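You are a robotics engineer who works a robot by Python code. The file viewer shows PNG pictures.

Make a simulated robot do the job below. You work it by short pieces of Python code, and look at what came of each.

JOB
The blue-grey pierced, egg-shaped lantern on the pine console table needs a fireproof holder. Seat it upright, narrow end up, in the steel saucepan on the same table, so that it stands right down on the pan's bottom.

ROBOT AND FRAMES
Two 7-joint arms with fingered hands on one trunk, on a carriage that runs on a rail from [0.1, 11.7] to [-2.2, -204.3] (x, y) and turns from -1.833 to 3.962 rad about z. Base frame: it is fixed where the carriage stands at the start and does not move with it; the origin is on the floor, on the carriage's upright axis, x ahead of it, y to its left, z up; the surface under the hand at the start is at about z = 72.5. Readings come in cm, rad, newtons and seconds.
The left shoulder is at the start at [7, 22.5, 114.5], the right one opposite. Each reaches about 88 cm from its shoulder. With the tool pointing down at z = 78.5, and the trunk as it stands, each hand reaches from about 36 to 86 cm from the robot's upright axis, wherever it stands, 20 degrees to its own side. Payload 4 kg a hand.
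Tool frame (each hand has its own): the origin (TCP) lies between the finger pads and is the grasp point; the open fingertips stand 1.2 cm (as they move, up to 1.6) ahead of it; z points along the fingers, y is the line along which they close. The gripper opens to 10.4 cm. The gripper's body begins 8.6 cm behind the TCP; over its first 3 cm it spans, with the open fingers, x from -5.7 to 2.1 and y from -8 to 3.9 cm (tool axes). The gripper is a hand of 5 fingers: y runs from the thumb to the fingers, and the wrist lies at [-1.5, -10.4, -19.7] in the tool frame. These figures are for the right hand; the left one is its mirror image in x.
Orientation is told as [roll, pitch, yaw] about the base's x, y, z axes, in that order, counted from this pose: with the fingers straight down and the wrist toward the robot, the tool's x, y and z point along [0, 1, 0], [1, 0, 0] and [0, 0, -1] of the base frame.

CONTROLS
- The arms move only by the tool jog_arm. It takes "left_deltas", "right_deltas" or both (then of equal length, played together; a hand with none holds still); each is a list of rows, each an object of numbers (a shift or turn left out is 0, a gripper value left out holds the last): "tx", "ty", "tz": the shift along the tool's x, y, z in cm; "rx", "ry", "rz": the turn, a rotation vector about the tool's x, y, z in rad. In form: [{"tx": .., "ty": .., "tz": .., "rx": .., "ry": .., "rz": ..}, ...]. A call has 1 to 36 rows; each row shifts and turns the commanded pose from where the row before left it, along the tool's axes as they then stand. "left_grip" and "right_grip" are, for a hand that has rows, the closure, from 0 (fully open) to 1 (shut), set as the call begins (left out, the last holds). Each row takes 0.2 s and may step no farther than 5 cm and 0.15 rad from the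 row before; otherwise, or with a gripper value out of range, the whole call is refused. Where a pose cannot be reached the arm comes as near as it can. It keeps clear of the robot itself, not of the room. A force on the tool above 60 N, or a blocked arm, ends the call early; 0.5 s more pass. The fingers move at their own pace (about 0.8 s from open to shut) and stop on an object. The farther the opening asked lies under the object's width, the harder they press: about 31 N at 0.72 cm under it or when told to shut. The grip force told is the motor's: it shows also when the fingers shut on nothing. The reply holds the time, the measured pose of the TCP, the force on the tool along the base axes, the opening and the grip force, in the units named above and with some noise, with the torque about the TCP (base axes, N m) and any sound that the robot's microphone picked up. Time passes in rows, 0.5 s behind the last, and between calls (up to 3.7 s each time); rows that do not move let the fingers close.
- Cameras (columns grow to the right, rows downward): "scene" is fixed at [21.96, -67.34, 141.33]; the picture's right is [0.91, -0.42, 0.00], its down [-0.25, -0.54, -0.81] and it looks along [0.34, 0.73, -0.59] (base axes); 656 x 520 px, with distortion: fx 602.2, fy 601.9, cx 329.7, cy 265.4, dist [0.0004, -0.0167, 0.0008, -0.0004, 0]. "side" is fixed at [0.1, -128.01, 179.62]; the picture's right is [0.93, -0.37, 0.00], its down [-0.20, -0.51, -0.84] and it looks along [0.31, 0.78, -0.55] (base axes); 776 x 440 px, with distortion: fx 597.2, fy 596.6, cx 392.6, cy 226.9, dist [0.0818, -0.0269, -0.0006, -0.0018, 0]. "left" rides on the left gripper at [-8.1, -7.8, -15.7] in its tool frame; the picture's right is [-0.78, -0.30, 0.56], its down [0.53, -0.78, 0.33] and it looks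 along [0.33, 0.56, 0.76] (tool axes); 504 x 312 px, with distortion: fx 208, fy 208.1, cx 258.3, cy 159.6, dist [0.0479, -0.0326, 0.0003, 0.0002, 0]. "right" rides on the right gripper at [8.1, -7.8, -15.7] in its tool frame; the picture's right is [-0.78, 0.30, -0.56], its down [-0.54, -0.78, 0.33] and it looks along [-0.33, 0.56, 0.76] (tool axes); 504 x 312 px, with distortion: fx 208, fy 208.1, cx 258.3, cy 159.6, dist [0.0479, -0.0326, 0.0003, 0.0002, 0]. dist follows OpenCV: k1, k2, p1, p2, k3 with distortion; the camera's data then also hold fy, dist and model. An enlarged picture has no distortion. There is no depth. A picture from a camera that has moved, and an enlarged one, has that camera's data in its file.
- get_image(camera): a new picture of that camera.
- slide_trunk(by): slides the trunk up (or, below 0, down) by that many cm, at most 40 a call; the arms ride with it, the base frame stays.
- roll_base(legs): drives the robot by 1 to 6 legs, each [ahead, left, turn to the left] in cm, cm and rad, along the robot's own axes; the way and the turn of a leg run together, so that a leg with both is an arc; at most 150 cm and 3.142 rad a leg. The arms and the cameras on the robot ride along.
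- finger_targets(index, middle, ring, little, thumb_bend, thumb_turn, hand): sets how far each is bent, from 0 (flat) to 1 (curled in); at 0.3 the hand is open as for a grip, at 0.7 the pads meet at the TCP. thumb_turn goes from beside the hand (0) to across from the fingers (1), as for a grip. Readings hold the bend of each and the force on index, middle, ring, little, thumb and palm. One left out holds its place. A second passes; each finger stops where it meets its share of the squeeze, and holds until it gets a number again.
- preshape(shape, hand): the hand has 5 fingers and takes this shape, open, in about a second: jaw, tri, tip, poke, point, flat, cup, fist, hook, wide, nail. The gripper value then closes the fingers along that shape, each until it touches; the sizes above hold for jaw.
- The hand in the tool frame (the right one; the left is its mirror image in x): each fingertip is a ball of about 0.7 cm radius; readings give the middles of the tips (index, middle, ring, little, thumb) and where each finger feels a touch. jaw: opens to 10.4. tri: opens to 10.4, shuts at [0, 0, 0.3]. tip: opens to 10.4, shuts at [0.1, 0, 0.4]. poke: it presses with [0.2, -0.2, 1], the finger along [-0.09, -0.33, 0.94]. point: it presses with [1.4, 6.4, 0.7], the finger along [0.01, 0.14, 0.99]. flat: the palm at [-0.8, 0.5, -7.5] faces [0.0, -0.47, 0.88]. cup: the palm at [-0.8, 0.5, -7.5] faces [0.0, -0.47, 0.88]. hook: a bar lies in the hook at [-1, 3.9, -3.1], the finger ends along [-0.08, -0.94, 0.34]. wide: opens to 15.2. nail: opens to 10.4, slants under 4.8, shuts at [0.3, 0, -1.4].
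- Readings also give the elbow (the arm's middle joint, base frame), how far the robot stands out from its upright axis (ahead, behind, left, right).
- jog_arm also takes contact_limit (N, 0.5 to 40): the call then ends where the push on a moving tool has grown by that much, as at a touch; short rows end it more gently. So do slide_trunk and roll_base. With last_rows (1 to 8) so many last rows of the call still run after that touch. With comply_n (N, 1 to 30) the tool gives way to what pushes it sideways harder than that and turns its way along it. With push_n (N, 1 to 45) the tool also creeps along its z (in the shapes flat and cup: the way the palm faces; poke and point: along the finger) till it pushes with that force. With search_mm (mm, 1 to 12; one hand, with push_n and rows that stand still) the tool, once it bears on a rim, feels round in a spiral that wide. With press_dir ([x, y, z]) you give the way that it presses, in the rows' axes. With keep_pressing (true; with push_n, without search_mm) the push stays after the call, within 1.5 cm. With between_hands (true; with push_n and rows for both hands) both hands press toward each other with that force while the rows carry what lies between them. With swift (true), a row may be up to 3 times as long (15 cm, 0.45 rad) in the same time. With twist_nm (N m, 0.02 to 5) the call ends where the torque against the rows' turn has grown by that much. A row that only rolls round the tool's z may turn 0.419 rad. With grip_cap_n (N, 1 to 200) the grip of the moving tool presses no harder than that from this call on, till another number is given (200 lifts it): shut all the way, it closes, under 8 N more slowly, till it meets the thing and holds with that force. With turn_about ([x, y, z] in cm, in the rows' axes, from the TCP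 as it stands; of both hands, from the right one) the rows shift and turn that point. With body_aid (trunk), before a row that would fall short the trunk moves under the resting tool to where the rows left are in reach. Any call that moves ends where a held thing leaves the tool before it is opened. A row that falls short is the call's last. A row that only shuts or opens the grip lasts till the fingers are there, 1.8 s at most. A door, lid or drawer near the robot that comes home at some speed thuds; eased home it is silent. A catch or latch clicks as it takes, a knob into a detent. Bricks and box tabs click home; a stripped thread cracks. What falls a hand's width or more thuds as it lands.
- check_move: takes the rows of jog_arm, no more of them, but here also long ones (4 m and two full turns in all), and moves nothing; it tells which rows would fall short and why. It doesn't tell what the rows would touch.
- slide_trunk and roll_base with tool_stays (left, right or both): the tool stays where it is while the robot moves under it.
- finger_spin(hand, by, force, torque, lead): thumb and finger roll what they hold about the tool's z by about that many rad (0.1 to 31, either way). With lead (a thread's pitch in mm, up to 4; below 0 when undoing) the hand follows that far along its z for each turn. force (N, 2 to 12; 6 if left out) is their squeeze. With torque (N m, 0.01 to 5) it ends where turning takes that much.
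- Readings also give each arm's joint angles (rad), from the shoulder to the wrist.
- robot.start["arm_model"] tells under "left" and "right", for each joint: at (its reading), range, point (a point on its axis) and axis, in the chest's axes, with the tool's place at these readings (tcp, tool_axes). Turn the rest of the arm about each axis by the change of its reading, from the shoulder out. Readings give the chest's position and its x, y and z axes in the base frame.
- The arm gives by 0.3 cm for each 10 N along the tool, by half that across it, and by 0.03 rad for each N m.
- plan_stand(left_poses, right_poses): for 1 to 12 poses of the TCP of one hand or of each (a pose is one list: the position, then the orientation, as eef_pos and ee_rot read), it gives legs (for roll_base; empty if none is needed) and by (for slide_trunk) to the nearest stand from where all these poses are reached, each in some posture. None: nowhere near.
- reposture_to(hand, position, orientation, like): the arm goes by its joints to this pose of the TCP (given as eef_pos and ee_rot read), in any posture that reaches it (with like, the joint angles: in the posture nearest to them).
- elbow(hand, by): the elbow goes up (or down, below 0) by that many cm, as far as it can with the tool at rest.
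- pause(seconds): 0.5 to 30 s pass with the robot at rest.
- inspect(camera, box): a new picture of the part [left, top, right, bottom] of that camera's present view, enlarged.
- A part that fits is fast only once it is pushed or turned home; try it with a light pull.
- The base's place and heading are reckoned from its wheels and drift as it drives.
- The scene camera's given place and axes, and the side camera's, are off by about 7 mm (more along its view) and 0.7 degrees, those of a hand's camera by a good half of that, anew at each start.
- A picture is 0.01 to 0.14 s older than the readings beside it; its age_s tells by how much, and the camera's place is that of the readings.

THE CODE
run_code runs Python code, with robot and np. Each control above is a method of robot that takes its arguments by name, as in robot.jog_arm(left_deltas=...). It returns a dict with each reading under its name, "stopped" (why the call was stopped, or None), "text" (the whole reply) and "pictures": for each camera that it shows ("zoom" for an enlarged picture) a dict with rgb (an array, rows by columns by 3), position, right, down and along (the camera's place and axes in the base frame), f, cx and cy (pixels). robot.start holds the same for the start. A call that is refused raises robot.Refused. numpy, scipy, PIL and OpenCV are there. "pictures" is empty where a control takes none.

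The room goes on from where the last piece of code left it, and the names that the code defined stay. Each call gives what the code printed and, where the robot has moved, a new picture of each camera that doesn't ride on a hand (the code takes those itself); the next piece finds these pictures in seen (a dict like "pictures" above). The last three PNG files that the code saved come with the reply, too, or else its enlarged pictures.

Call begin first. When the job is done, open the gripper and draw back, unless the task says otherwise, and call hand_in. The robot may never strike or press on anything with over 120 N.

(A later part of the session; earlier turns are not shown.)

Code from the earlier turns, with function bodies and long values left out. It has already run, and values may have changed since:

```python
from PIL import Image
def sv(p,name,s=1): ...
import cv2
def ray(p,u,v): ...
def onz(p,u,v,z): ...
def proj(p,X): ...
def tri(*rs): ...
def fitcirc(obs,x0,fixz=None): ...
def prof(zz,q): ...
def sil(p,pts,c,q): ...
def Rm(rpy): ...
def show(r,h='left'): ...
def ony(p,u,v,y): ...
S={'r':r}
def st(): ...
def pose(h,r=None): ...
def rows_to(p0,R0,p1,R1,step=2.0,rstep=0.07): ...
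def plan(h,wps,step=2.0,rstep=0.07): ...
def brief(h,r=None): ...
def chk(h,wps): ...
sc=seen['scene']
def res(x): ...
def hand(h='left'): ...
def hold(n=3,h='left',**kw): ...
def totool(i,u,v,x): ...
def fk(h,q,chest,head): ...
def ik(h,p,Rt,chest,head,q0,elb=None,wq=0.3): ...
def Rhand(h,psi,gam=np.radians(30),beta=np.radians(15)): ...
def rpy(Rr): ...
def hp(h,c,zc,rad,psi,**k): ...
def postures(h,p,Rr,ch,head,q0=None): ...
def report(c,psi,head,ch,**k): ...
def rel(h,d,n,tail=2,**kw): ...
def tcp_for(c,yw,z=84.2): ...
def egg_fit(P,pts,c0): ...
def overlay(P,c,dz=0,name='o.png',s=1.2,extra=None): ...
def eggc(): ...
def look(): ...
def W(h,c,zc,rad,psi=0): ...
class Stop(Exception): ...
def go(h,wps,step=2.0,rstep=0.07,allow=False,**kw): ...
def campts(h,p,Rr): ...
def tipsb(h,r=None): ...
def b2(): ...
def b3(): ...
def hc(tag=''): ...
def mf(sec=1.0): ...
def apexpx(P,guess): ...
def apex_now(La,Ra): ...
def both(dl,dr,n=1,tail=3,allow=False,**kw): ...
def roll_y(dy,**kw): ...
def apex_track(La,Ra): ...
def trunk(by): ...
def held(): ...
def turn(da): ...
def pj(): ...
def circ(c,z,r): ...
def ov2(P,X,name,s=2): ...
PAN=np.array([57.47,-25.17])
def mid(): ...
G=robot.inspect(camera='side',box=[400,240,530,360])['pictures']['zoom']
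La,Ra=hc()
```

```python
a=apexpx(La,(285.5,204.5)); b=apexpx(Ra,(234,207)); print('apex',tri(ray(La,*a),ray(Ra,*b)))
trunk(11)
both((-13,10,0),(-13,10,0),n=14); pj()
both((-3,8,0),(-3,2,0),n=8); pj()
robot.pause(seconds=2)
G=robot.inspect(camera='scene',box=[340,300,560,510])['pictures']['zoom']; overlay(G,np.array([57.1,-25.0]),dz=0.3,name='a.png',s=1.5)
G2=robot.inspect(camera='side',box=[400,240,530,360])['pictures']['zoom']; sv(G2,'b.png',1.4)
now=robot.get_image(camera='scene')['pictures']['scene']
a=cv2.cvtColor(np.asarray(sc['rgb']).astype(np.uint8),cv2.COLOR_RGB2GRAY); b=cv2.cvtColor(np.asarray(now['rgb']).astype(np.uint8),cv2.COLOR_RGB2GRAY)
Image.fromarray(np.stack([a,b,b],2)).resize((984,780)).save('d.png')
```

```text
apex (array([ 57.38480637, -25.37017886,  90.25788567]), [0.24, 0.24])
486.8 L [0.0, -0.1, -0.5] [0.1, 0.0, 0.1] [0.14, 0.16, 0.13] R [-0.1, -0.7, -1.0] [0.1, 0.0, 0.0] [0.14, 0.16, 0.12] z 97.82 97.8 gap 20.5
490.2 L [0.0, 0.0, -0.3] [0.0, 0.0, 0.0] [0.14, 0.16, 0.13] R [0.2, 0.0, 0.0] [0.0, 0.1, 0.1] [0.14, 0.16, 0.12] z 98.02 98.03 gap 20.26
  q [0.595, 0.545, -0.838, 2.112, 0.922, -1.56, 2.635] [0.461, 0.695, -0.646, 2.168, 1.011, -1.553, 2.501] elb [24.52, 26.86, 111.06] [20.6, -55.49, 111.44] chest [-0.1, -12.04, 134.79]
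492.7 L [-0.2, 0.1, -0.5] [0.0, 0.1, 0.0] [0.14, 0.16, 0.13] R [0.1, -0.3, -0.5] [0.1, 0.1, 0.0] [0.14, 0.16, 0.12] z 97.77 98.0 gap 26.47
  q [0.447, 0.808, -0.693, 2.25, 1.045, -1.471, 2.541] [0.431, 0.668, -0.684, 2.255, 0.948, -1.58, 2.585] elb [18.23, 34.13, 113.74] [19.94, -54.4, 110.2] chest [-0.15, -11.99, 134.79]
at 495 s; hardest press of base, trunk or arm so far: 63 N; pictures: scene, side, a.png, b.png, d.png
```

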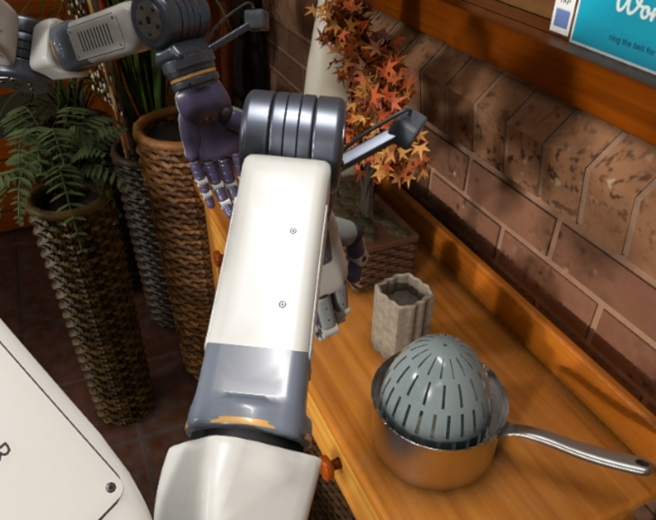

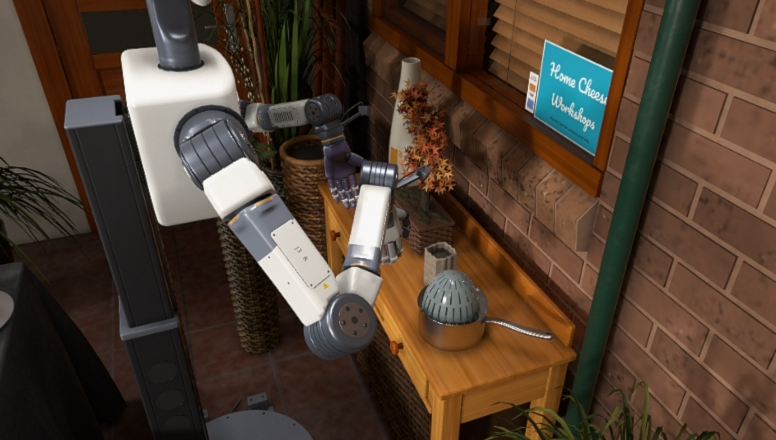

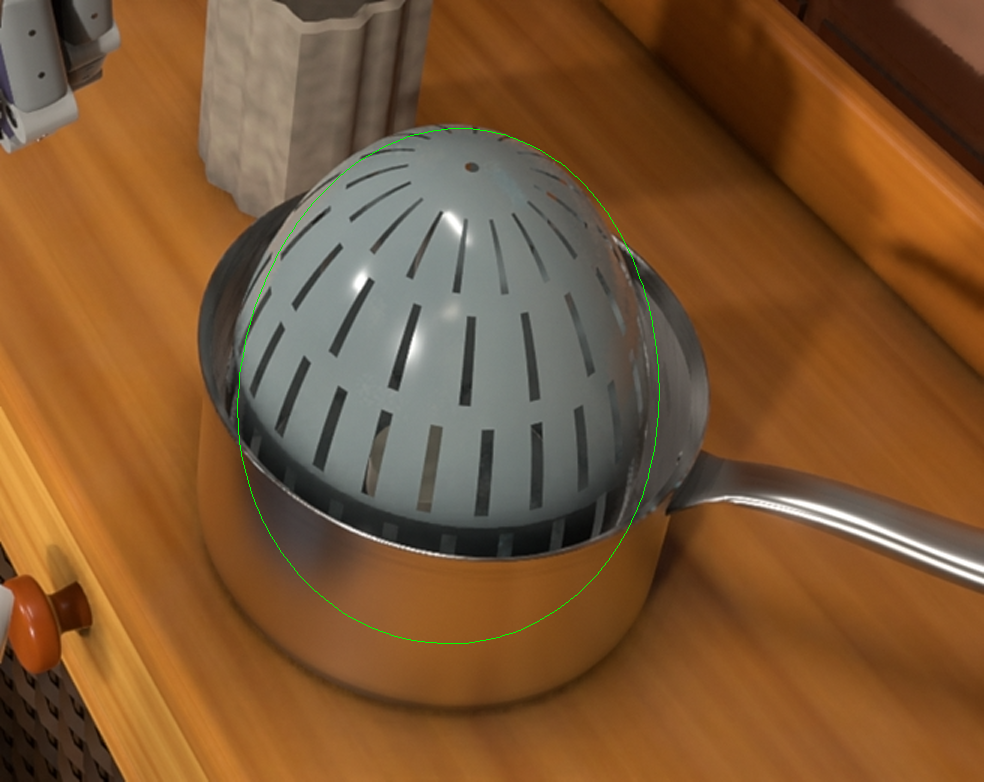

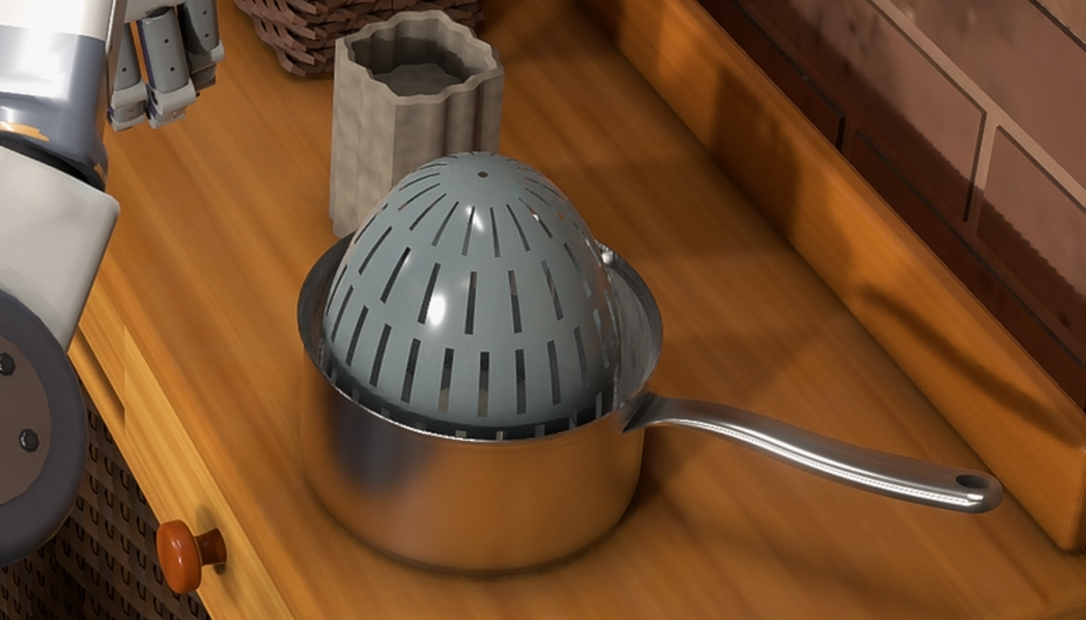

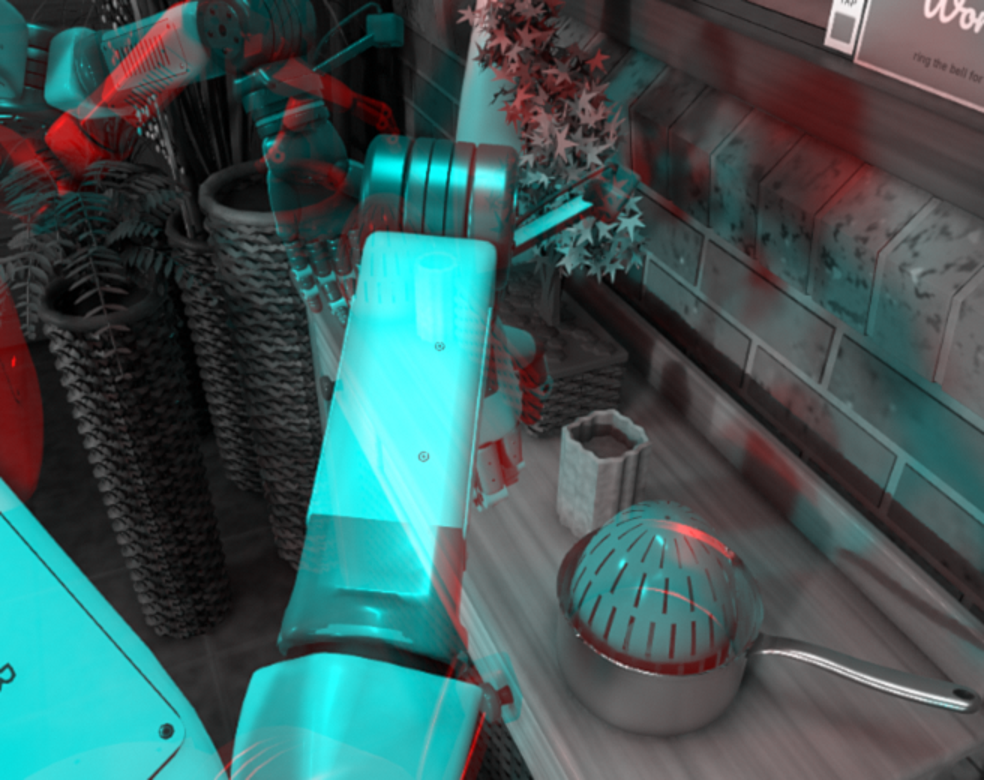

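Request:
hand_in()

```text
Handed in.
```

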